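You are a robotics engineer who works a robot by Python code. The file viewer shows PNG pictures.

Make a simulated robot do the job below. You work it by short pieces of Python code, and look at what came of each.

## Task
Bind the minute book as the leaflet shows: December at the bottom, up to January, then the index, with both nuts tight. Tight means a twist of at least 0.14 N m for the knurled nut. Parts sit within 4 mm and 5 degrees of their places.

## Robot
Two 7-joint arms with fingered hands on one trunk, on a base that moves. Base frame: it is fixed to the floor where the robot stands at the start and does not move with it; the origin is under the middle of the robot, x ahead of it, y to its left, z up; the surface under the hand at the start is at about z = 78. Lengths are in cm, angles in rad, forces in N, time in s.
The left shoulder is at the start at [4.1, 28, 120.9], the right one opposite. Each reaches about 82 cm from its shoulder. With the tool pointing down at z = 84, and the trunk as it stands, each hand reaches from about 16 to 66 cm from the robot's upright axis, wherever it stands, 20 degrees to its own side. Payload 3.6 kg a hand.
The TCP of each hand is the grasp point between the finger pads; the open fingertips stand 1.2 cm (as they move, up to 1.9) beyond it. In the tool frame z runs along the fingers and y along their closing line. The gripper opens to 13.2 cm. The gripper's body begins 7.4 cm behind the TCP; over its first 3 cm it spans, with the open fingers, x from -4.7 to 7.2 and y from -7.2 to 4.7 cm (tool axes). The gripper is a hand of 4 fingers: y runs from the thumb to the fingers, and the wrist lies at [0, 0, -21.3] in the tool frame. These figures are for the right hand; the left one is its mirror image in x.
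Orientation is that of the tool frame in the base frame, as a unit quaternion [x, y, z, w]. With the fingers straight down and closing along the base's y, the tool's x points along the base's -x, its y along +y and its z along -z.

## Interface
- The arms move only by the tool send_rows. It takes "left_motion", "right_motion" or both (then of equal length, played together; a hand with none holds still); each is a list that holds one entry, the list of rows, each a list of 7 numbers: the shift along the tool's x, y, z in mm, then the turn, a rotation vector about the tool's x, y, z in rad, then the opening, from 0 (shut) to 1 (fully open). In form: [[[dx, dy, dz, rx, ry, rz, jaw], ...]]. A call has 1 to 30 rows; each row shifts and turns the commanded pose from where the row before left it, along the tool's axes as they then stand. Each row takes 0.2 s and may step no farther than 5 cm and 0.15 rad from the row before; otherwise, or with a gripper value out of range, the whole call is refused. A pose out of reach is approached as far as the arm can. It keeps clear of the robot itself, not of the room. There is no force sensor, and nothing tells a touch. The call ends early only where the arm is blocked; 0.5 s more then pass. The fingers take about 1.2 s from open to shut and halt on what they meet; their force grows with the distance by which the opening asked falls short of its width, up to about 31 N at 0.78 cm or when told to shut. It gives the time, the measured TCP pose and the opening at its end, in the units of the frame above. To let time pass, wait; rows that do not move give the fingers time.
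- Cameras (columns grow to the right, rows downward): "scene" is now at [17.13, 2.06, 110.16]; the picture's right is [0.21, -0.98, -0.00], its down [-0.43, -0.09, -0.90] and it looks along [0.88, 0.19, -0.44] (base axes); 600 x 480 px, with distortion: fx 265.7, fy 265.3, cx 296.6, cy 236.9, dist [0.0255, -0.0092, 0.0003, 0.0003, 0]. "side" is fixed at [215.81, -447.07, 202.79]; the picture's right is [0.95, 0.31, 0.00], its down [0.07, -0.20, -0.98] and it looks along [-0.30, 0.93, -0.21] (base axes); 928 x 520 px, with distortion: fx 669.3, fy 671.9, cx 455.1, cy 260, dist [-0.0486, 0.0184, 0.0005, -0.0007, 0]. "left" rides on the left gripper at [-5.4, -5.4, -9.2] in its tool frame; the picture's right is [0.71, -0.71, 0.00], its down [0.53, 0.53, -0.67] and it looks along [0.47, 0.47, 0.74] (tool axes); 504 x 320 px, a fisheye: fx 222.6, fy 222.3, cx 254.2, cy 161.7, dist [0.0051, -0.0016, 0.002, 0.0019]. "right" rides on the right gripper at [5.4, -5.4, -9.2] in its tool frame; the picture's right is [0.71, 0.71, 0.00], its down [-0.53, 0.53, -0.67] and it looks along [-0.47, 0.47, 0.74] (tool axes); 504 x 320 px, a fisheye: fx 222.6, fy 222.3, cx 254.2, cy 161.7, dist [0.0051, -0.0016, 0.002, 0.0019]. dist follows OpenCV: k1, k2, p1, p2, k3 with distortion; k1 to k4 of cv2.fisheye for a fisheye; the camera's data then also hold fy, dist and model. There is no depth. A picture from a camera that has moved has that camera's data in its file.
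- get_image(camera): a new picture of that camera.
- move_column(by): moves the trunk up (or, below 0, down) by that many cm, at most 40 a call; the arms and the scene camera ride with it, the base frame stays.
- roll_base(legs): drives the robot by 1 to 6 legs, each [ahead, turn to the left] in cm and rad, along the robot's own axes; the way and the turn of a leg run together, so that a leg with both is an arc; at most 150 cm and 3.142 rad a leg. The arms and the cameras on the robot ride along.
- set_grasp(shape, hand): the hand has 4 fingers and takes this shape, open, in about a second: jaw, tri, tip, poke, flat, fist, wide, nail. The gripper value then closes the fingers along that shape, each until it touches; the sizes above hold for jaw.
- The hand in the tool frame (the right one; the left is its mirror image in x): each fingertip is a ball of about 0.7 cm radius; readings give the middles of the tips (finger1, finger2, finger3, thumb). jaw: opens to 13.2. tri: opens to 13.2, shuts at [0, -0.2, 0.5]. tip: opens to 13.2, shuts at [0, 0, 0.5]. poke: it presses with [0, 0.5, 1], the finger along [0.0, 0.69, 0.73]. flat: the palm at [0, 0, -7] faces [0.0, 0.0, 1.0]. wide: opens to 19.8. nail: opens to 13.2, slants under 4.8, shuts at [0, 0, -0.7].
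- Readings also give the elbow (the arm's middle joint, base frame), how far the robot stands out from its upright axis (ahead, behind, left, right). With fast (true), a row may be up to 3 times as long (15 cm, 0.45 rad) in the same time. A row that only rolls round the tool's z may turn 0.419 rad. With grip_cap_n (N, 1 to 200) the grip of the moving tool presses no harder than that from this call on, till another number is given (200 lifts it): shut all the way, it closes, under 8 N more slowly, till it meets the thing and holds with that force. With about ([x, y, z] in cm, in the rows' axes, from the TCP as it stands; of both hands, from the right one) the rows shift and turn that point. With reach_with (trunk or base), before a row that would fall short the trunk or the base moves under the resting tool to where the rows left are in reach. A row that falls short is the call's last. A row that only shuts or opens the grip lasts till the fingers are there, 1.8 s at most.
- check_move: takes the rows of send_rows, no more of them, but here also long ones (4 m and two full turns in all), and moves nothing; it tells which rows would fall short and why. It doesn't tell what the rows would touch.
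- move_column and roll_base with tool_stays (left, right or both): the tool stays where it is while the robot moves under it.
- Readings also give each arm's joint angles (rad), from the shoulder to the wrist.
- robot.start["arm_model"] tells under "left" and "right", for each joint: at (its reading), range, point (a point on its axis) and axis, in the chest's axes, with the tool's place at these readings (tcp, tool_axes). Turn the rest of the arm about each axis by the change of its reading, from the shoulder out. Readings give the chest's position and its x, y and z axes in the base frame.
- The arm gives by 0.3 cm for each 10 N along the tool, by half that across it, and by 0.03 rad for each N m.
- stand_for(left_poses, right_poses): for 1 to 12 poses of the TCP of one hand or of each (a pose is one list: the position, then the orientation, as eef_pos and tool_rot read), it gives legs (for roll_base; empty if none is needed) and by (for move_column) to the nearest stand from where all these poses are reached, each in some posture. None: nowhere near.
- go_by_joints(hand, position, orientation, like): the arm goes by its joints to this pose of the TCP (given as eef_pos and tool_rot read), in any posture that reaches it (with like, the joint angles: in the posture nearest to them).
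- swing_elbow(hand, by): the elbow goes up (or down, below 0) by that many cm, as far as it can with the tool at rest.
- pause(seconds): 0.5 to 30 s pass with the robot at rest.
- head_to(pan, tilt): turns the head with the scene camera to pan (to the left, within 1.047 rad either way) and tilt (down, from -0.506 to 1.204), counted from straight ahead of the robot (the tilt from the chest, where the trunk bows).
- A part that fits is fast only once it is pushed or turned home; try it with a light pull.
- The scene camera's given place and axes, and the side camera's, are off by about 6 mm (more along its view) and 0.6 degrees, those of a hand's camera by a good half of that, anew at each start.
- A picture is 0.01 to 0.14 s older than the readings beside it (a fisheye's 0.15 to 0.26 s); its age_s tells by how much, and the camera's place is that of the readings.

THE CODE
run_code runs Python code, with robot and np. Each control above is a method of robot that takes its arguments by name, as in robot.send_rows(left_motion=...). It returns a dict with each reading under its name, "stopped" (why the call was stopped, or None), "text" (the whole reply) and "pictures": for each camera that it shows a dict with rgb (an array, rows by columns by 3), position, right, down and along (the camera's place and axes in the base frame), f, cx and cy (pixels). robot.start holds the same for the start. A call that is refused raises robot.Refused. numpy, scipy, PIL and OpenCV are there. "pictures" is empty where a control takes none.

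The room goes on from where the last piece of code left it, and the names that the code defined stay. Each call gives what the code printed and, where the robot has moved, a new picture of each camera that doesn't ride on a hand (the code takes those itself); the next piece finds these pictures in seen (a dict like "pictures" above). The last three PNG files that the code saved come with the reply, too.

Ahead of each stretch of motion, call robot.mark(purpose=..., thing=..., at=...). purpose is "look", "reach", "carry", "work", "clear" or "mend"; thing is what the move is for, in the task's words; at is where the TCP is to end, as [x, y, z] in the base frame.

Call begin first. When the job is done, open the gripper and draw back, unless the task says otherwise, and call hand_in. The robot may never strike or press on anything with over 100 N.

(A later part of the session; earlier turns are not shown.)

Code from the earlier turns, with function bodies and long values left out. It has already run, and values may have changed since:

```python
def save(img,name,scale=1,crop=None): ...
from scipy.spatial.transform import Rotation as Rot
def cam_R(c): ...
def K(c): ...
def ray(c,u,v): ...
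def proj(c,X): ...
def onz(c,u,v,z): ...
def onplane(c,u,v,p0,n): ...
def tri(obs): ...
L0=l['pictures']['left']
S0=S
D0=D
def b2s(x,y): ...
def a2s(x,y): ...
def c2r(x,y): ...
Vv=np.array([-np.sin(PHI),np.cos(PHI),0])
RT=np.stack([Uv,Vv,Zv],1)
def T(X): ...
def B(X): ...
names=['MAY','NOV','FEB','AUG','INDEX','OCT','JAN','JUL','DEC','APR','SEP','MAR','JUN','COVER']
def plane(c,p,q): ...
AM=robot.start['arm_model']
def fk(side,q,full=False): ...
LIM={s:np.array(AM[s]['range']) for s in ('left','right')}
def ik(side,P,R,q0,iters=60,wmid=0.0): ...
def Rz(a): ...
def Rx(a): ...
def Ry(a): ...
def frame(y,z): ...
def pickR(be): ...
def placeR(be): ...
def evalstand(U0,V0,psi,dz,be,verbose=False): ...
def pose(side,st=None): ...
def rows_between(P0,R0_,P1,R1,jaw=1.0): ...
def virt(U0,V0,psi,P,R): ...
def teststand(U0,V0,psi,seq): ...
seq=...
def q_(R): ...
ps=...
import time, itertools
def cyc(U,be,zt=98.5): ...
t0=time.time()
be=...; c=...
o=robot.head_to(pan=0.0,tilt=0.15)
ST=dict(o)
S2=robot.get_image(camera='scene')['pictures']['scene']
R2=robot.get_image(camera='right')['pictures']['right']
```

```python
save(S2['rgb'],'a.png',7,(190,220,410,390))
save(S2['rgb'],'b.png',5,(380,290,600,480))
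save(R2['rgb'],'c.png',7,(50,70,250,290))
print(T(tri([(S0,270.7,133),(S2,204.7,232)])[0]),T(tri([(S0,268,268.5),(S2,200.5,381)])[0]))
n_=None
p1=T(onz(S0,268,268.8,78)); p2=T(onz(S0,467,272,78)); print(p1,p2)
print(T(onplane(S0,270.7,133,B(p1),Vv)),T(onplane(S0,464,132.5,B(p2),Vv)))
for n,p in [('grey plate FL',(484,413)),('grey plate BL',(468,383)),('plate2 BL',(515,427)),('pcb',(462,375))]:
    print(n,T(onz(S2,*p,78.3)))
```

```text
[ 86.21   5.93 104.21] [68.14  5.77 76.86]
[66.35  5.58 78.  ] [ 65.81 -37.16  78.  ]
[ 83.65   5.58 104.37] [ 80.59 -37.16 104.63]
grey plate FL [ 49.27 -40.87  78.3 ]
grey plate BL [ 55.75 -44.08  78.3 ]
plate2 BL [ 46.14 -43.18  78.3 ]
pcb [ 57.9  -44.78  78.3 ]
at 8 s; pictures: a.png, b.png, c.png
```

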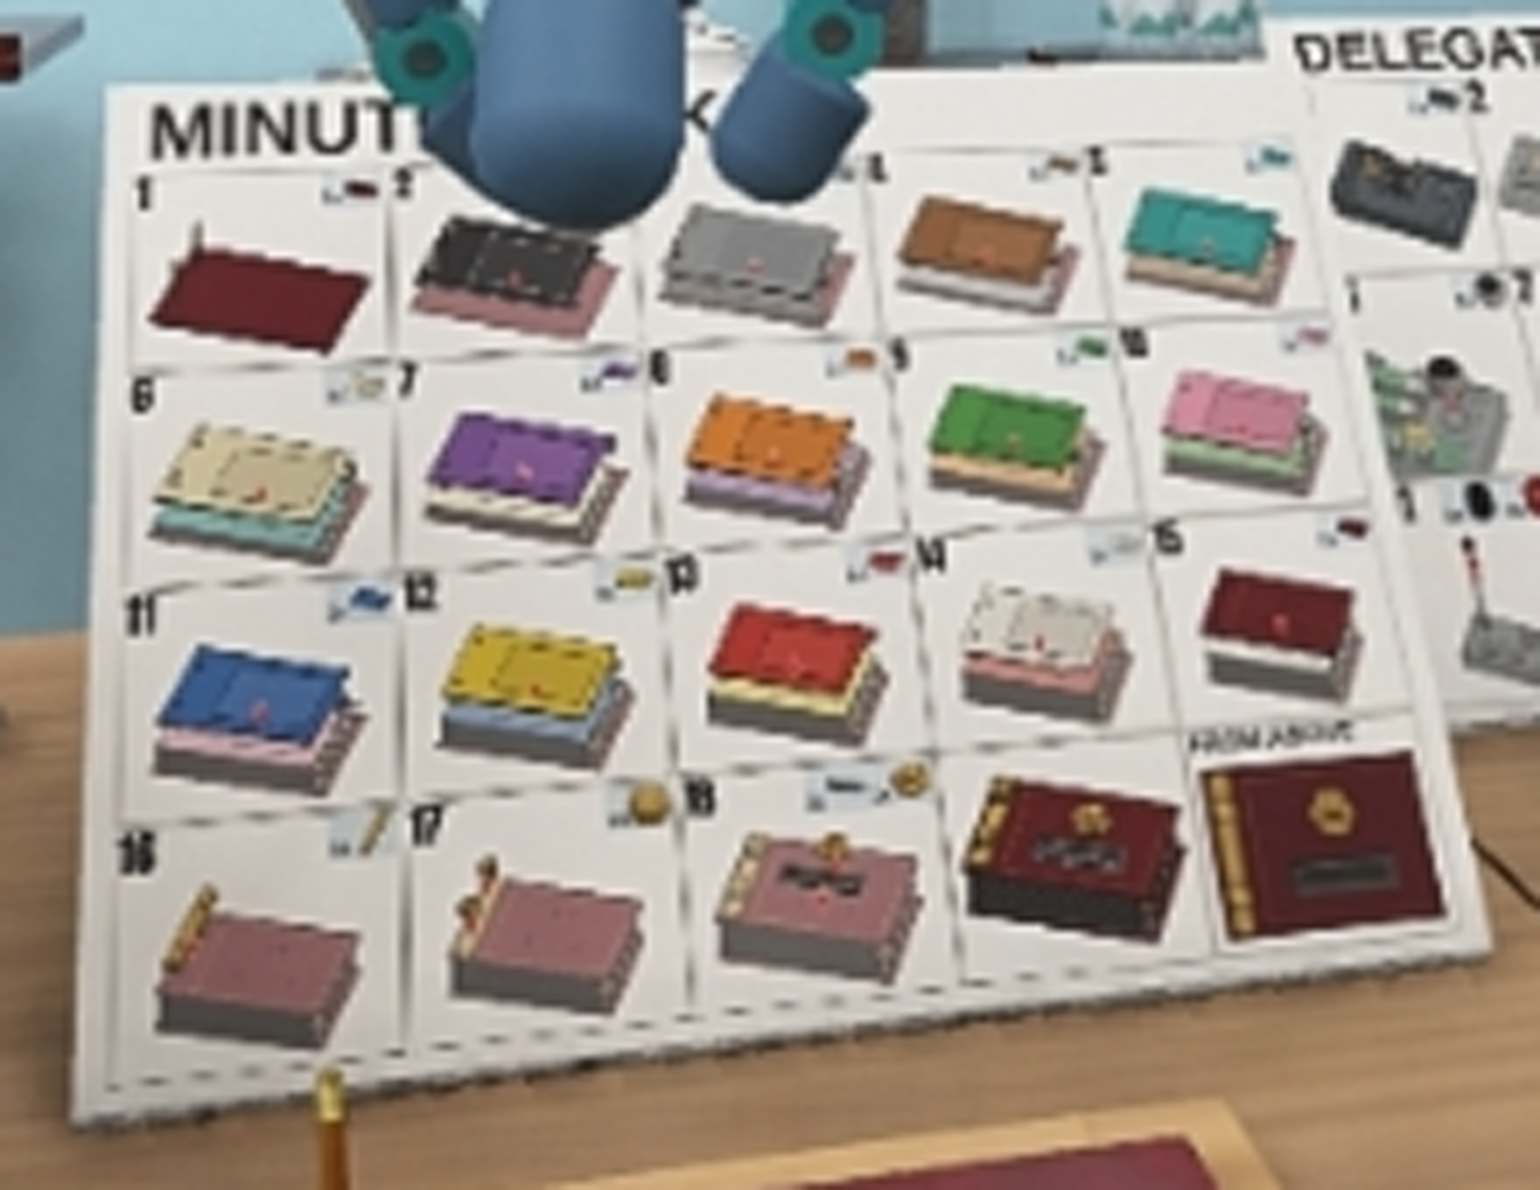

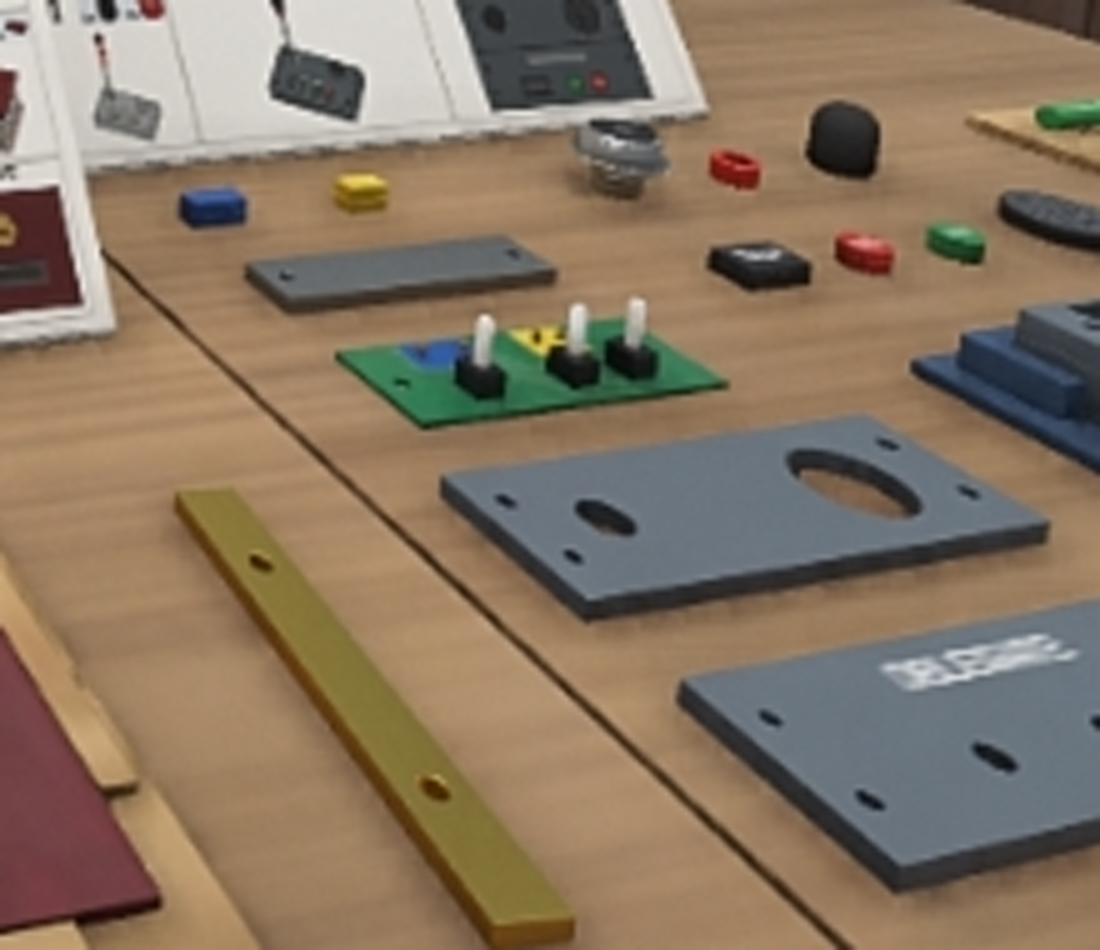

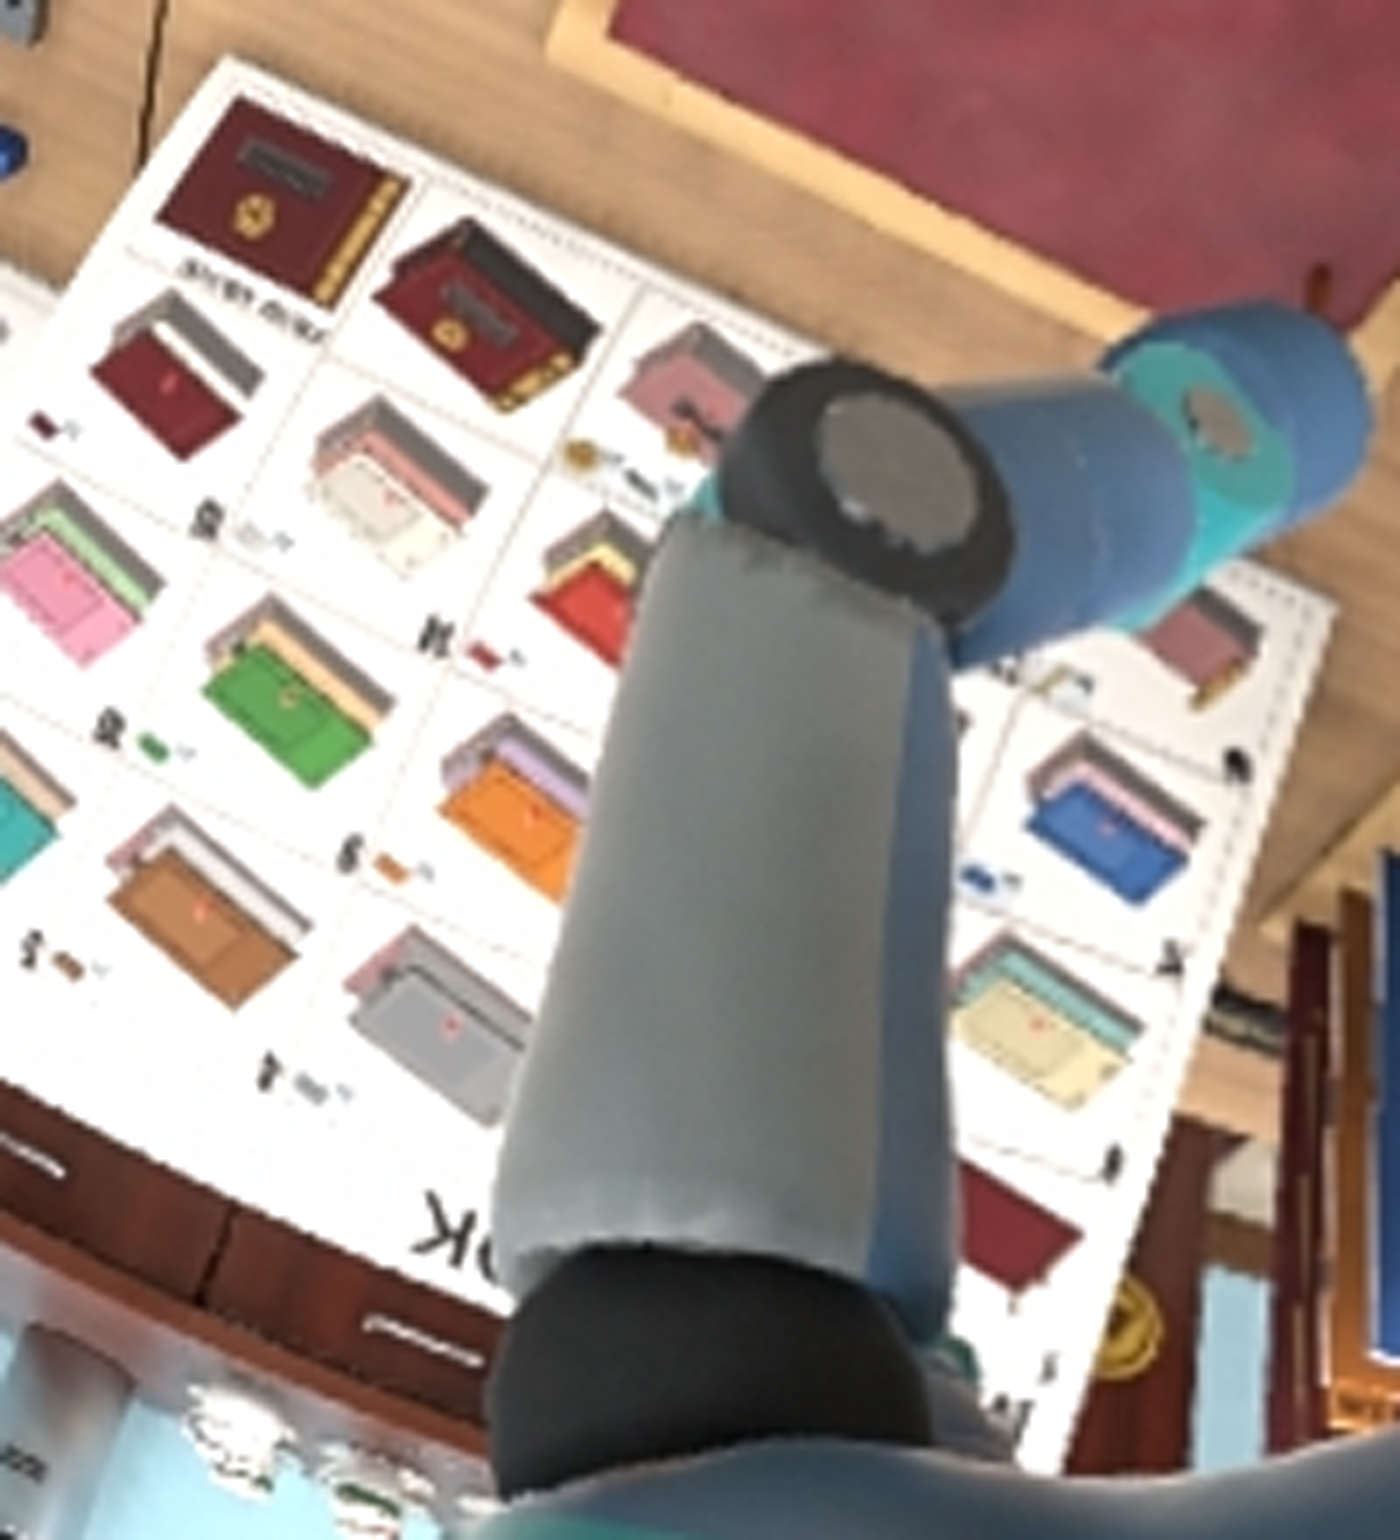

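```python
from scipy.interpolate import CubicSpline, PchipInterpolator
from scipy.spatial.transform import Slerp
BE=0.5
R45=Rz(-np.pi/4)
RB_rack=np.array([[0,0,1.],[0,1,0],[-1,0,0]]).T   # columns e_t,e_p,e_n in table axes
RB_book=np.array([[0,-1.,0],[1,0,0],[0,0,1]]).T
def Rpick(be=BE): return pickR(be)@R45
def Rplace(be=BE): return placeR(be)@R45
def slerp(Ra,Rb,s): return Ra@Rot.from_rotvec(s*Rot.from_matrix(Ra.T@Rb).as_rotvec()).as_matrix()
def dense(keys,Ra,Rb,n=300):
    # keys: list of (pos, s); smooth curve through them
    A=np.array([list(k[0])+[k[1]*55] for k in keys],float)
    d=np.r_[0,np.cumsum(np.linalg.norm(np.diff(A,axis=0),axis=1))]
    f=PchipInterpolator(d,A) if len(keys)>2 else (lambda t: A[0]+np.outer(t/d[-1],A[1]-A[0]))
    X=f(np.linspace(0,d[-1],n))
    rv=Rot.from_matrix(Ra.T@Rb).as_rotvec()
    return X[:,:3],np.array([Ra@m for m in Rot.from_rotvec(np.outer(X[:,3]/55,rv)).as_matrix()])
def timed(Ps,Rs,vmax=4.4,wmax=0.135,ramp=(0.45,0.8),rampout=None):
    dp=np.linalg.norm(np.diff(Ps,axis=0),axis=1)/vmax
    dr=np.array([np.linalg.norm(Rot.from_matrix(Rs[i].T@Rs[i+1]).as_rotvec()) for i in range(len(Rs)-1)])/wmax
    c=np.r_[0,np.cumsum((dp**4+dr**4)**0.25+1e-9)]; L=c[-1]
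    ro=ramp if rampout is None else rampout
    n=1
    while True:
        w=np.ones(n)
        for i,x in enumerate(ramp):
            if i<n: w[i]=min(w[i],x)
        for i,x in enumerate(ro):
            if i<n: w[-1-i]=min(w[-1-i],x)
        if w.sum()>=L: break
        n+=1
    cc=np.cumsum(w)/w.sum()*L
    idx=np.interp(cc,c,np.arange(len(c)))
    out=[]
    for x in idx:
        i=min(int(x),len(c)-2); f=x-i
        out.append((Ps[i]*(1-f)+Ps[i+1]*f,slerp(Rs[i],Rs[i+1],f)))
    return out
def carry_keys(P0,P1,H=23.5):
    P0=np.array(P0,float); P1=np.array(P1,float); U=P0[0]
    Um=max(0.5*U+0.5*P1[0],51.)
    return [(P0,0),(P0+[0,0,7],0),(P0+[0,-2,H-3],0),([U,P0[1]-4.5,P0[2]+H],0.06),([Um,-5.5,115],0.5),([0.75*P1[0]+0.25*Um,P1[1]+2.5,P1[2]+11],0.88),(P1+[0,0,3],1),(P1,1)]
def reach_keys(P0,P1):
    P0=np.array(P0,float); P1=np.array(P1,float); U=P1[0]
    Um=max(0.4*U+0.6*P0[0],51.)
    return [(P0,0),(P0+[1,0,7],0.08),([Um,-7,103],0.5),([U,P1[1]-3,P1[2]+4],0.92),(P1,1)]
def boxd(X,lo,hi):
    lo=np.array(lo); hi=np.array(hi); d=np.maximum(lo-X,X-hi)
    return np.linalg.norm(np.maximum(d,0),axis=-1)+np.minimum(d.max(-1),0)
SLOT={n:43.6+3*i for i,n in enumerate(names)}
def leafd(X):
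    a=np.array([66,78.]); b=np.array([81,104.4]); t=(b-a)/np.linalg.norm(b-a); nn=np.array([-t[1],t[0]])
    Y=X[:,[0,2]]-a
    return boxd(np.c_[Y@t,Y@nn,X[:,1]],[0,-0.5,-37.2],[30.4,0,5.7])
def envd(X,skip=()):
    out={'table':boxd(X,[36.8,-120,70],[100,120,78]),'leaf':leafd(X),'posts':boxd(X,[45.5,-2.3,78],[54.3,-1.6,87.2]),'lamp':boxd(X,[70,33,78],[95,58,113])}
    out['rack']=np.min([boxd(X,[SLOT[n]-.2,13,78],[SLOT[n]+.2,29,102.3 if n=='COVER' else 101.2]) for n in names if n not in skip],axis=0)
    return out
gt,gp=np.meshgrid(np.linspace(0,21,12),np.linspace(-7.4,7.4,9))
BOARD=np.c_[gt.ravel(),gp.ravel(),0*gt.ravel()]
HAND=np.array([[0,0,0.3,1.6],[0,0,-3,3.9],[0,0,-8,4.3],[0,0,-13,3.5],[0,0,-18,4],[0,0,-21.3,4.5],[6,-6,-10,2.6]])
def analyse(path,stand,q,name=None,verbose=False):
    U0,V0,psi,dz=stand; C=np.array([U0,V0,119.74+dz]); Rc=Rz(psi); head=C+Rc@[7.6,0,-7.2]
    m={}
    def upd(k,v): m[k]=min(m.get(k,99),float(v))
    for P,R in path:
        q,err,pts=ik('right',Rc.T@(P-C),Rc.T@R,q,iters=14,wmid=0.1)
        pts=pts@Rc.T+C; upd('-err',-err)
        lo,hi=LIM['right'].T; upd('jm',np.min(np.minimum(q-lo,hi-q))); upd('ws',np.linalg.norm(pts[5]-pts[1])); upd('-ws',-np.linalg.norm(pts[5]-pts[1]))
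        H=HAND[:,:3]@R.T+P
        for k,v in envd(H[1:],(name,)).items(): upd('h_'+k,(v-HAND[1:,3]).min())
        upd('h_head',(np.linalg.norm(H-head,axis=1)-HAND[:,3]-12).min())
        if name:
            Bd=(BOARD-[19.4,-5.5,0])@(R@Rpick().T@RB_rack).T+P
            for k,v in envd(Bd,(name,)).items(): upd('b_'+k,v.min())
            upd('b_head',np.linalg.norm(Bd-head,axis=1).min()-12)
        if verbose: print(P,q,pts[3])
    return q,{k:round(v,1) if k!='jm' else round(v,2) for k,v in m.items() if v<8 or k in('ws',)}
PL=np.array([44.4,-20.1,88.5])
def cycle(name):
    Pg=np.array([SLOT[name],15.4,98.2+(2.3 if name=='COVER' else 0)])
    Rrel=Rx(-0.12)@Rplace()
    a=timed(*dense(reach_keys(PL+[-1.5,-3,-5],Pg+[0,-2,5]),Rrel,Rpick()))+[(Pg,Rpick())]
    b=timed(*dense(carry_keys(Pg,PL),Rpick(),Rplace()))+[(PL+[0,0,-6],Rrel)]
    return a,b
def vcheck(stand,path,step=3):
    U0,V0,psi,dz=stand
    seq=[(p-[0,0,dz],r_) for p,r_ in path]
    return teststand(U0,V0,psi,seq)['text'].split('\nright fingertips')[0].replace('\n',' | ')[:230]
for nm in ['DEC','MAY','COVER']:
    a,b=cycle(nm); print(nm,len(a),len(b))
    for stand in [(13,10,0.45,8),(12,5,0.6,8)]:
        U0,V0,psi,dz=stand; C=np.array([U0,V0,119.74+dz]); Rc=Rz(psi)
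        q=np.array(AM['right']['at']); q[6]+=1
        q,_,_=ik('right',Rc.T@(b[0][0]-C),Rc.T@b[0][1],q,wmid=0.2)
        q,m=analyse(b,stand,q,nm); print(stand,q,m)
        q,m=analyse(a[:-1],stand,q); print('   back',q,m)
```

```text
DEC 20 26
(13, 10, 0.45, 8) [-0.62  0.18  0.54  1.37  2.08 -1.47  0.18] {'-err': -0.0, 'jm': 0.25, 'ws': 30.9, '-ws': -50.2, 'h_table': 0.9, 'h_rack': -0.7, 'b_table': 2.2, 'b_leaf': 7.8, 'b_posts': 0.4, 'b_lamp': 5.3, 'b_rack': 1.6}
   back [ 0.75  0.82 -0.57  1.73  1.29 -1.4   0.43] {'-err': -0.0, 'jm': 0.27, 'ws': 31.3, '-ws': -49.1, 'h_table': 3.8, 'h_rack': 0.8}
(12, 5, 0.6, 8) [ 2.11  2.57 -2.57  2.06  2.86 -0.79 -0.83] {'-err': -64.4, 'jm': 0.0, 'ws': 26.9, '-ws': -43.8, 'h_table': 0.9, 'h_rack': -0.7, 'b_table': 2.2, 'b_leaf': 7.8, 'b_posts': 0.4, 'b_lamp': 5.3, 'b_rack': 1.6}
   back [ 1.47  1.21 -1.72  1.79  1.77 -0.64  0.58] {'-err': -57.7, 'jm': 0.0, 'ws': 27.6, '-ws': -42.0, 'h_table': 3.8, 'h_rack': 0.8}
MAY 20 26
(13, 10, 0.45, 8) [-0.6   0.14  0.6   1.37  2.03 -1.51  0.2 ] {'-err': -7.5, 'jm': 0.0, 'ws': 24.2, '-ws': -50.2, 'h_table': 0.9, 'h_rack': -0.7, 'h_head': 1.0, 'b_table': 2.2, 'b_posts': 0.4, 'b_rack': 2.6}
   back [ 0.6   0.73 -0.78  2.51  0.94 -1.59  1.16] {'-err': -7.8, 'jm': 0.0, 'ws': 24.2, '-ws': -49.2, 'h_table': 3.8, 'h_rack': 0.8, 'h_head': 3.1}
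(12, 5, 0.6, 8) [-0.69 -0.01  0.65  1.46  2.02 -1.46  0.17] {'-err': -10.4, 'jm': 0.0, 'ws': 24.2, '-ws': -48.6, 'h_table': 0.9, 'h_rack': -0.7, 'h_head': 2.3, 'b_table': 2.2, 'b_posts': 0.4, 'b_rack': 2.6}
   back [ 0.59  0.71 -0.76  2.5   0.87 -1.63  1.27] {'-err': -10.0, 'jm': 0.0, 'ws': 24.2, '-ws': -47.4, 'h_table': 3.8, 'h_rack': 0.8, 'h_head': 3.3}
COVER 22 27
(13, 10, 0.45, 8) [-0.62  0.17  0.55  1.37  2.07 -1.47  0.18] {'-err': -0.0, 'jm': 0.37, 'ws': 35.2, '-ws': -57.8, 'h_table': 0.9, 'h_leaf': 3.6, 'h_rack': 0.9, 'b_table': 2.2, 'b_leaf': 4.4, 'b_posts': 0.4, 'b_lamp': 4.7, 'b_rack': 2.8}
   back [ 1.09  0.66 -0.57  0.87  1.37 -1.43 -0.1 ] {'-err': -0.0, 'jm': 0.42, 'ws': 35.6, '-ws': -56.9, 'h_table': 3.7, 'h_leaf': 2.9, 'h_rack': 2.0}
(12, 5, 0.6, 8) [-0.71  0.02  0.6   1.46  2.07 -1.43  0.15] {'-err': -0.0, 'jm': 0.27, 'ws': 32.1, '-ws': -56.5, 'h_table': 0.9, 'h_leaf': 3.6, 'h_rack': 0.9, 'b_table': 2.2, 'b_leaf': 4.4, 'b_posts': 0.4, 'b_lamp': 4.7, 'b_rack': 2.8}
   back [ 0.99  0.77 -0.49  1.    1.34 -1.42  0.01] {'-err': -0.0, 'jm': 0.32, 'ws': 32.8, '-ws': -55.5, 'h_table': 3.7, 'h_leaf': 2.9, 'h_rack': 2.0}
at 8 s; pictures: none, as the robot has not moved
```

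```python
def carry_keys(P0,P1,H=23.5):
    P0=np.array(P0,float); P1=np.array(P1,float); U=P0[0]
    Um=max(0.5*U+0.5*P1[0],54.)
    near=np.clip((56-U)/12,0,1)
    return [(P0,0),(P0+[0,2*near,7],0),(P0+[0,-2+4*near,H-3],0),([U+2*near,P0[1]-4.5+5*near,P0[2]+H],0.05),([Um+0.3*(U-Um)*(U>Um),5.,120],0.27),([Um,-5.5,114],0.52),([0.7*P1[0]+0.3*Um,P1[1]+2.5,P1[2]+11],0.88),(P1+[0,0,3],1),(P1,1)]
def reach_keys(P0,P1):
    P0=np.array(P0,float); P1=np.array(P1,float); U=P1[0]
    Um=max(0.4*U+0.6*P0[0],53.)
    return [(P0,0),(P0+[2,0,7],0.08),([Um,-7,100],0.5),([max(U,0.7*U+0.3*Um),P1[1]-5,P1[2]+2.5],0.88),(P1,1)]
for stand in [(10,9,0.45,7),(12,10,0.35,7),(13,9,0.35,7),(14,10,0.28,7)]:
    U0,V0,psi,dz=stand; C=np.array([U0,V0,119.74+dz]); Rc=Rz(psi)
    print(stand,'shoulder',C+Rc@AM['right']['point'][1])
    for nm in ['DEC','MAY','JUN']:
        a,b=cycle(nm)
        q=np.array(AM['right']['at']); q[6]+=0.5
        q,_,_=ik('right',Rc.T@(b[0][0]-C),Rc.T@b[0][1],q,wmid=0.2)
        q,m=analyse(b,stand,q,nm); print(' ',nm,len(b),q,{k:v for k,v in m.items() if v<4 or k=='ws'})
        q,m=analyse(a[:-1],stand,q); print('   back',len(a),q,{k:v for k,v in m.items() if v<4 or k=='ws'})
    a0,b0=cycle('DEC')
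    for nm in ['MAY','JUN']:
        a,b=cycle(nm)
        path=[a0[-2]]+b0[2:-1:3]+[b0[-1]]+a[2:-1:3]+[a[-1]]+b[2:-1:3]+[b[-1]]
        print('  check',nm,len(path),vcheck(stand,path[:30]))
```

```text
(10, 9, 0.45, 7) shoulder [ 25.55 -14.23 128.78]
  DEC 26 [-0.59  0.2   0.52  1.42  2.08 -1.4   0.24] {'-err': -0.0, 'jm': 0.34, 'ws': 33.2, '-ws': -49.4, 'h_table': 0.9, 'h_rack': -0.7, 'b_table': 2.2, 'b_posts': 0.4, 'b_rack': 1.6}
   back 20 [ 0.82  0.77 -0.56  1.58  1.3  -1.42  0.35] {'-err': -0.0, 'jm': 0.39, 'ws': 34.5, '-ws': -48.4, 'h_table': 3.8, 'h_rack': 0.8}
  MAY 26 [-0.58  0.2   0.53  1.42  2.07 -1.41  0.25] {'-err': -0.0, 'jm': 0.15, 'ws': 28.3, '-ws': -49.4, 'h_table': 0.9, 'h_rack': -0.7, 'h_head': 3.7, 'b_table': 2.2, 'b_posts': 0.4, 'b_rack': 1.0}
   back 20 [ 0.67  0.76 -0.75  2.43  1.03 -1.54  1.11] {'-err': -0.0, 'jm': 0.04, 'ws': 25.4, '-ws': -48.4, 'h_table': 3.7, 'h_rack': 0.8}
  JUN 27 [-0.58  0.19  0.54  1.42  2.06 -1.41  0.25] {'-err': -0.0, 'jm': 0.42, 'ws': 36.9, '-ws': -58.3, 'h_table': 0.9, 'h_leaf': 2.3, 'h_rack': -1.1, 'b_table': 2.2, 'b_posts': 0.4, 'b_rack': 1.6}
   back 21 [ 1.09  0.61 -0.55  0.83  1.33 -1.41 -0.12] {'-err': -0.0, 'jm': 0.49, 'ws': 37.8, '-ws': -57.3, 'h_table': 3.8, 'h_leaf': -0.0, 'h_rack': 0.7}
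  check MAY 26 every row is in reach
  check JUN 26 every row is in reach
(12, 10, 0.35, 7) shoulder [ 25.15 -14.66 128.78]
  DEC 26 [-0.56  0.27  0.42  1.41  2.09 -1.38  0.24] {'-err': -0.0, 'jm': 0.35, 'ws': 33.4, '-ws': -49.4, 'h_table': 0.9, 'h_rack': -0.7, 'b_table': 2.2, 'b_posts': 0.4, 'b_rack': 1.6}
   back 20 [ 0.89  0.7  -0.64  1.56  1.31 -1.41  0.34] {'-err': -0.0, 'jm': 0.4, 'ws': 34.7, '-ws': -48.4, 'h_table': 3.8, 'h_rack': 0.8}
  MAY 26 [-0.56  0.26  0.43  1.41  2.09 -1.39  0.25] {'-err': -0.0, 'jm': 0.17, 'ws': 28.9, '-ws': -49.4, 'h_table': 0.9, 'h_rack': -0.7, 'h_head': 1.4, 'b_table': 2.2, 'b_posts': 0.4, 'b_rack': 1.0}
   back 20 [ 0.74  0.69 -0.83  2.41  1.03 -1.53  1.1 ] {'-err': -0.0, 'jm': 0.06, 'ws': 25.8, '-ws': -48.4, 'h_table': 3.7, 'h_rack': 0.8, 'h_head': 3.5}
  JUN 27 [-0.55  0.25  0.44  1.41  2.07 -1.4   0.25] {'-err': -0.0, 'jm': 0.43, 'ws': 37.1, '-ws': -58.8, 'h_table': 0.9, 'h_leaf': 2.3, 'h_rack': -1.1, 'b_table': 2.2, 'b_posts': 0.4, 'b_rack': 1.6}
   back 21 [ 1.16  0.51 -0.61  0.77  1.34 -1.4  -0.15] {'-err': -0.0, 'jm': 0.53, 'ws': 38.0, '-ws': -57.8, 'h_table': 3.8, 'h_leaf': -0.0, 'h_rack': 0.7}
  check MAY 26 every row is in reach
  check JUN 26 every row is in reach
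(13, 9, 0.35, 7) shoulder [ 26.15 -15.66 128.78]
  DEC 26 [-0.59  0.25  0.4   1.45  2.09 -1.36  0.24] {'-err': -0.0, 'jm': 0.3, 'ws': 32.2, '-ws': -48.8, 'h_table': 0.9, 'h_rack': -0.7, 'b_table': 2.2, 'b_posts': 0.4, 'b_rack': 1.6}
   back 20 [ 0.9   0.68 -0.66  1.58  1.29 -1.41  0.38] {'-err': -0.0, 'jm': 0.36, 'ws': 33.7, '-ws': -47.7, 'h_table': 3.8, 'h_rack': 0.8}
  MAY 26 [-0.59  0.25  0.41  1.45  2.09 -1.37  0.24] {'-err': -0.0, 'jm': 0.18, 'ws': 29.0, '-ws': -48.8, 'h_table': 0.9, 'h_rack': -0.7, 'h_head': 0.5, 'b_table': 2.2, 'b_posts': 0.4, 'b_rack': 1.0}
   back 20 [ 0.76  0.65 -0.86  2.41  1.   -1.55  1.14] {'-err': -0.0, 'jm': 0.04, 'ws': 25.3, '-ws': -47.7, 'h_table': 3.7, 'h_rack': 0.8, 'h_head': 2.4}
  JUN 27 [-0.58  0.23  0.42  1.45  2.07 -1.38  0.24] {'-err': -0.0, 'jm': 0.42, 'ws': 35.9, '-ws': -58.3, 'h_table': 0.9, 'h_leaf': 2.3, 'h_rack': -1.1, 'b_table': 2.2, 'b_posts': 0.4, 'b_rack': 1.6}
   back 21 [ 1.14  0.51 -0.62  0.84  1.34 -1.4  -0.09] {'-err': -0.0, 'jm': 0.49, 'ws': 36.9, '-ws': -57.2, 'h_table': 3.8, 'h_leaf': -0.0, 'h_rack': 0.7}
  check MAY 26 every row is in reach
  check JUN 26 every row is in reach
(14, 10, 0.28, 7) shoulder [ 25.4  -15.52 128.78]
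  DEC 26 [-0.55  0.3   0.34  1.43  2.1  -1.36  0.24] {'-err': -0.0, 'jm': 0.33, 'ws': 32.8, '-ws': -49.1, 'h_table': 0.9, 'h_rack': -0.7, 'b_table': 2.2, 'b_posts': 0.4, 'b_rack': 1.6}
   back 20 [ 0.94  0.63 -0.7   1.55  1.3  -1.4   0.36] {'-err': -0.0, 'jm': 0.39, 'ws': 34.4, '-ws': -48.0, 'h_table': 3.8, 'h_rack': 0.8}
  MAY 26 [-0.55  0.3   0.35  1.43  2.09 -1.36  0.24] {'-err': -0.0, 'jm': 0.19, 'ws': 29.3, '-ws': -49.1, 'h_table': 0.9, 'h_rack': -0.7, 'h_head': -0.7, 'b_table': 2.2, 'b_posts': 0.4, 'b_rack': 1.0}
   back 20 [ 0.79  0.62 -0.9   2.4   1.01 -1.54  1.12] {'-err': -0.0, 'jm': 0.06, 'ws': 25.9, '-ws': -48.0, 'h_table': 3.7, 'h_rack': 0.8, 'h_head': 1.5}
  JUN 27 [-0.54  0.28  0.37  1.43  2.07 -1.38  0.25] {'-err': -0.0, 'jm': 0.44, 'ws': 36.6, '-ws': -58.9, 'h_table': 0.9, 'h_leaf': 2.3, 'h_rack': -1.1, 'b_table': 2.2, 'b_posts': 0.4, 'b_rack': 1.6}
   back 21 [ 1.19  0.44 -0.65  0.77  1.35 -1.39 -0.14] {'-err': -0.0, 'jm': 0.52, 'ws': 37.6, '-ws': -57.8, 'h_table': 3.8, 'h_leaf': -0.0, 'h_rack': 0.7}
  check MAY 26 every row is in reach
  check JUN 26 every row is in reach
at 8 s; pictures: scene, side
```

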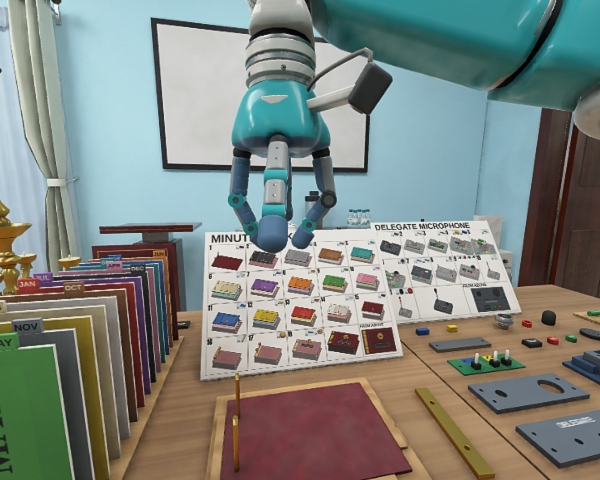

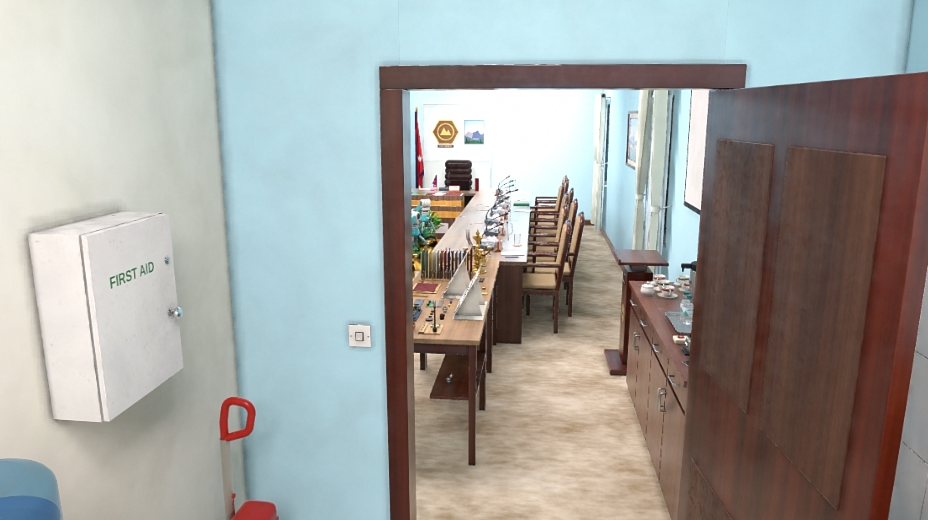

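```python
robot.mark(purpose='reach',thing='December section',at=list(B([67.6,15.4,98.2])))
o=robot.move_column(by=7); print(o['stopped'],o['right_eef_pos'])
o=robot.roll_base(legs=[[0,0.915],[13.7,0],[0,-0.268]]); print(o['stopped'])
o=robot.set_grasp(shape='jaw',hand='right')
o=robot.head_to(pan=-0.72,tilt=0.66)
ST=dict(o); print(o['text'])
S3=robot.get_image(camera='scene')['pictures']['scene']
R3=robot.get_image(camera='right')['pictures']['right']
save(S3['rgb'],'a.png',2)
save(R3['rgb'],'b.png',2.5)
print(T(S3['position']),T(ST['right_eef_pos']),T(ST['chest position']))
```

```text
None [41.82, 1.52, 116.2]
None
t: 16.5
left_eef_pos: [18.17, 60.34, 121.08]
left_tool_rot: [-0.32, 0.947, 0.0, 0.0]
left_width: 13.22
left_shape: jaw
left_fingertips: [[-7.31, 0.06, 0.5], [0.02, 7.3, 0.52], [7.24, -0.02, 0.54], [-0.04, -7.28, 0.49]]
left_joint angles: [1.072, 1.337, -0.503, 1.983, -1.342, 2.007, -0.639]
left_elbow: [-7.69, 64.71, 129.84]
right_eef_pos: [41.88, 35.47, 116.33]
right_tool_rot: [-0.319, 0.948, -0.001, -0.001]
right_width: 13.19
right_shape: jaw
right_fingertips: [[7.29, -0.01, 0.48], [-0.02, 7.13, 0.48], [-7.24, -0.02, 0.42], [-0.08, -7.33, 0.48]]
right_joint angles: [1.491, 0.255, -0.855, 1.464, 1.422, -1.974, -0.136]
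right_elbow: [52.35, 10.77, 126.85]
trunk travel left (down, up): [-54.5, 13.1]
robot x, y, heading: [9.76, 8.82, 0.654]
stands out: [49.9, 25.6, 62.0, 34.5]
chest position: [9.61, 9.2, 126.81]
chest axes: [[0.7956, 0.6058, -0.0054], [-0.6058, 0.7956, -0.0001], [0.0043, 0.0033, 1.0]]
head pan, tilt: [-0.719, 0.66]
[ 26.71   7.83 115.3 ] [ 48.09  26.44 116.33] [ 11.25   7.11 126.81]
at 17 s; pictures: scene, side, a.png, b.png
```

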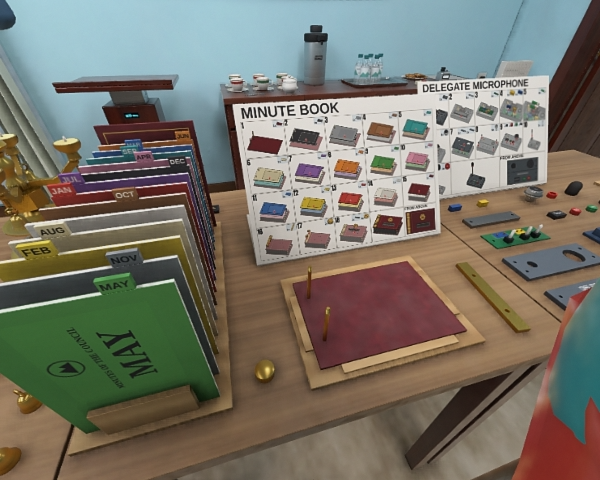

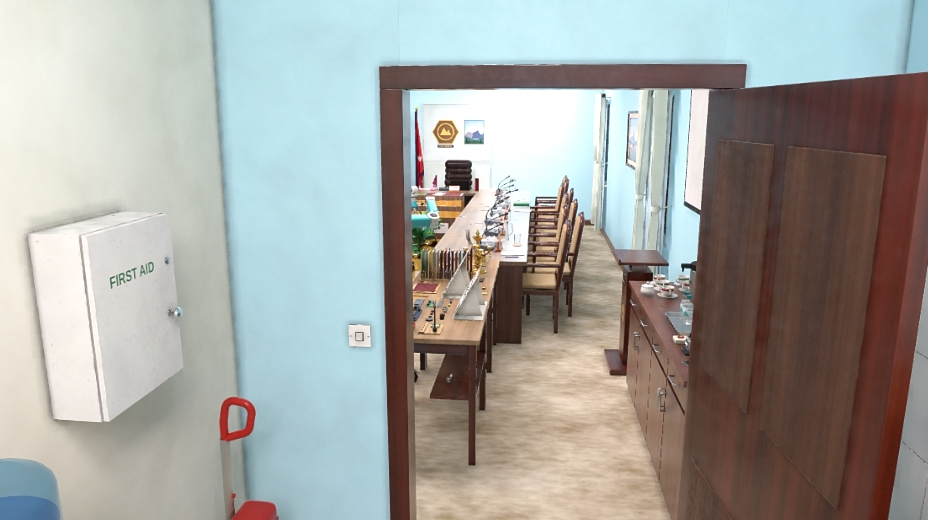

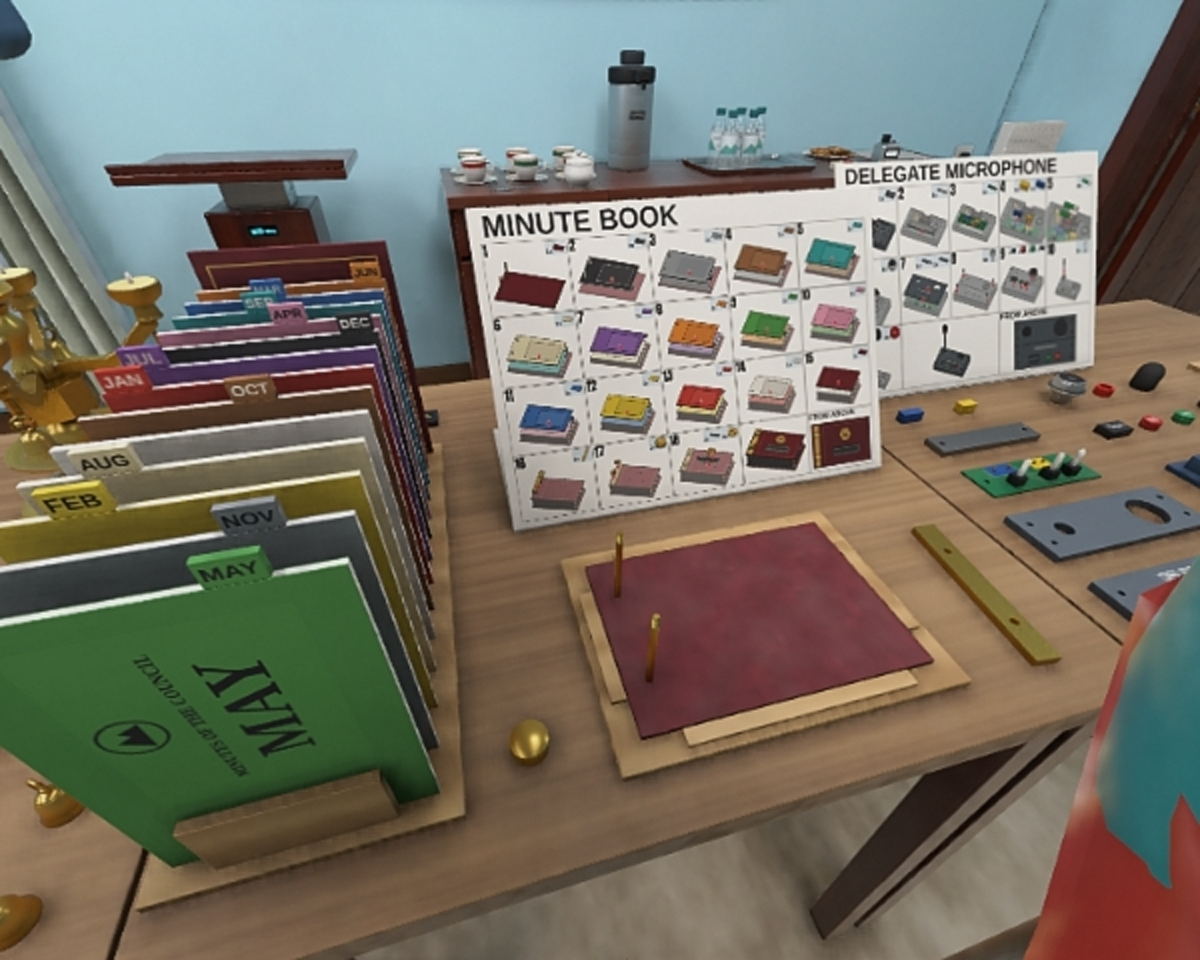

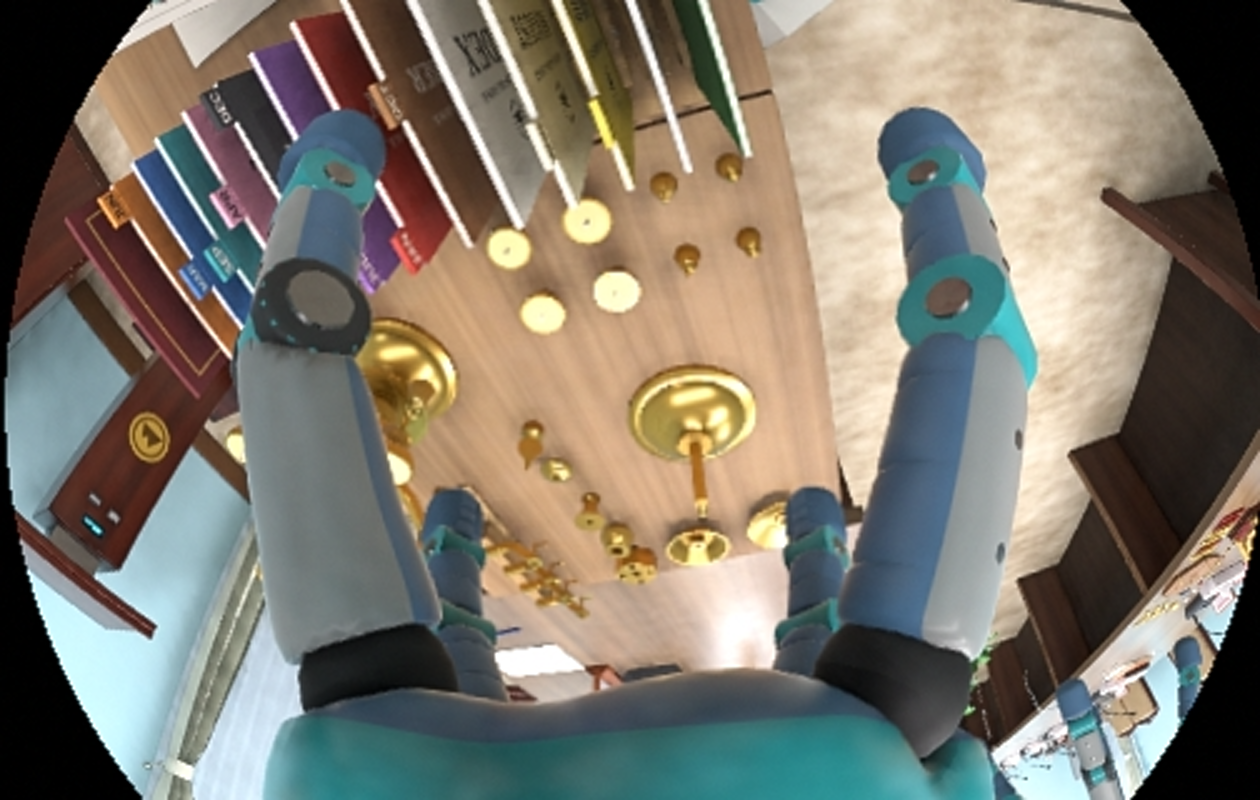

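```python
CMD={}; JAW={'right':1.0,'left':1.0}
def meas(side,st=None):
    P,R=pose(side,st); return T(P),RT.T@R
def sync(side): CMD[side]=meas(side)
sync('right'); sync('left')
def mkrows(side,path,jaws=None):
    P,R=CMD[side]; rows=[]
    for i,(p,r_) in enumerate(path):
        j=JAW[side] if jaws is None else (jaws if np.isscalar(jaws) else jaws[i])
        rows.append([float(x) for x in rows_between(P,R,np.array(p,float),r_,j)]); P,R=np.array(p,float),r_
    return rows
def check(side,path):
    return robot.check_move(**{side+'_motion':[mkrows(side,path)]})['text'].split('\n'+side+' fingertips')[0]
def go(side,path,jaws=None,quiet=False,**kw):
    global ST
    rows=mkrows(side,path,jaws)
    for i in range(0,len(rows),30):
        o=robot.send_rows(**{side+'_motion':[rows[i:i+30]]},**kw); ST=dict(o)
        if o['stopped']: break
    JAW[side]=rows[-1][6]
    CMD[side]=(np.array(path[-1][0],float),path[-1][1])
    P,R=meas(side); e=P-CMD[side][0]; er=Rot.from_matrix(R@CMD[side][1].T).as_rotvec()
    if not quiet or o['stopped']:
        print('t',o['t'],'rows',len(rows),'TCP',P,'err',e,np.round(er*1000),'w',o[side+'_width'],'q',np.round(o[side+'_joint angles'],2),'elbow',T(o[side+'_elbow']).round(0),'stopped',o['stopped'])
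    if o['stopped']:
        print(o['text']); sync(side); raise RuntimeError('stopped')
    return o
def line(side,P1,R1=None,**kw):
    P0,R0_=CMD[side]; R1=R0_ if R1 is None else R1
    return timed(*dense([(P0,0),(np.array(P1,float),1)],R0_,R1,n=60),**kw)
def via(side,keys,R1=None,**kw):
    P0,R0_=CMD[side]; R1=R0_ if R1 is None else R1
    return timed(*dense([(P0,0)]+[(np.array(p,float),s) for p,s in keys],R0_,R1),**kw)
def cam(name):
    c=dict(robot.get_image(camera=name)['pictures'][name])
    for k in('position','right','down','along'): c[k]=T(c[k])   # all in table axes from now on
    return c
def totab(c):
    c=dict(c)
    for k in('position','right','down','along'): c[k]=T(c[k])
    return c
def mark(purpose,thing,P): robot.mark(purpose=purpose,thing=thing,at=[round(float(x),1) for x in B(P)])
path=via('right',[([60,18,111],0.65),([67.5,15.4,103.5],1)],Rpick())
print(len(path),check('right',path))
mark('reach','December section',[67.6,15.4,98.2])
go('right',path,jaws=np.linspace(1,0.173,len(path)+1)[1:])
print(ST['right_fingertips'])
R4=cam('right'); S4=cam('scene')
save(R4['rgb'],'a.png',3)
save(S4['rgb'],'b.png',5,(80,30,280,230))
```

```text
12 every row is in reach
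t 19.4 rows 12 TCP [ 67.44  15.41 103.44] err [-0.06  0.01 -0.06] [ 0.  0. -1.] w 2.76 q [ 0.99  0.82 -0.82  1.58  1.4  -1.26  0.48] elbow [ 56. -21. 118.] stopped None
[[1.87, -0.03, 0.49], [-0.06, 2.01, 0.55], [-1.89, -0.03, 0.46], [0.09, -1.92, 0.52]]
at 19 s; pictures: scene, side, a.png, b.png
```

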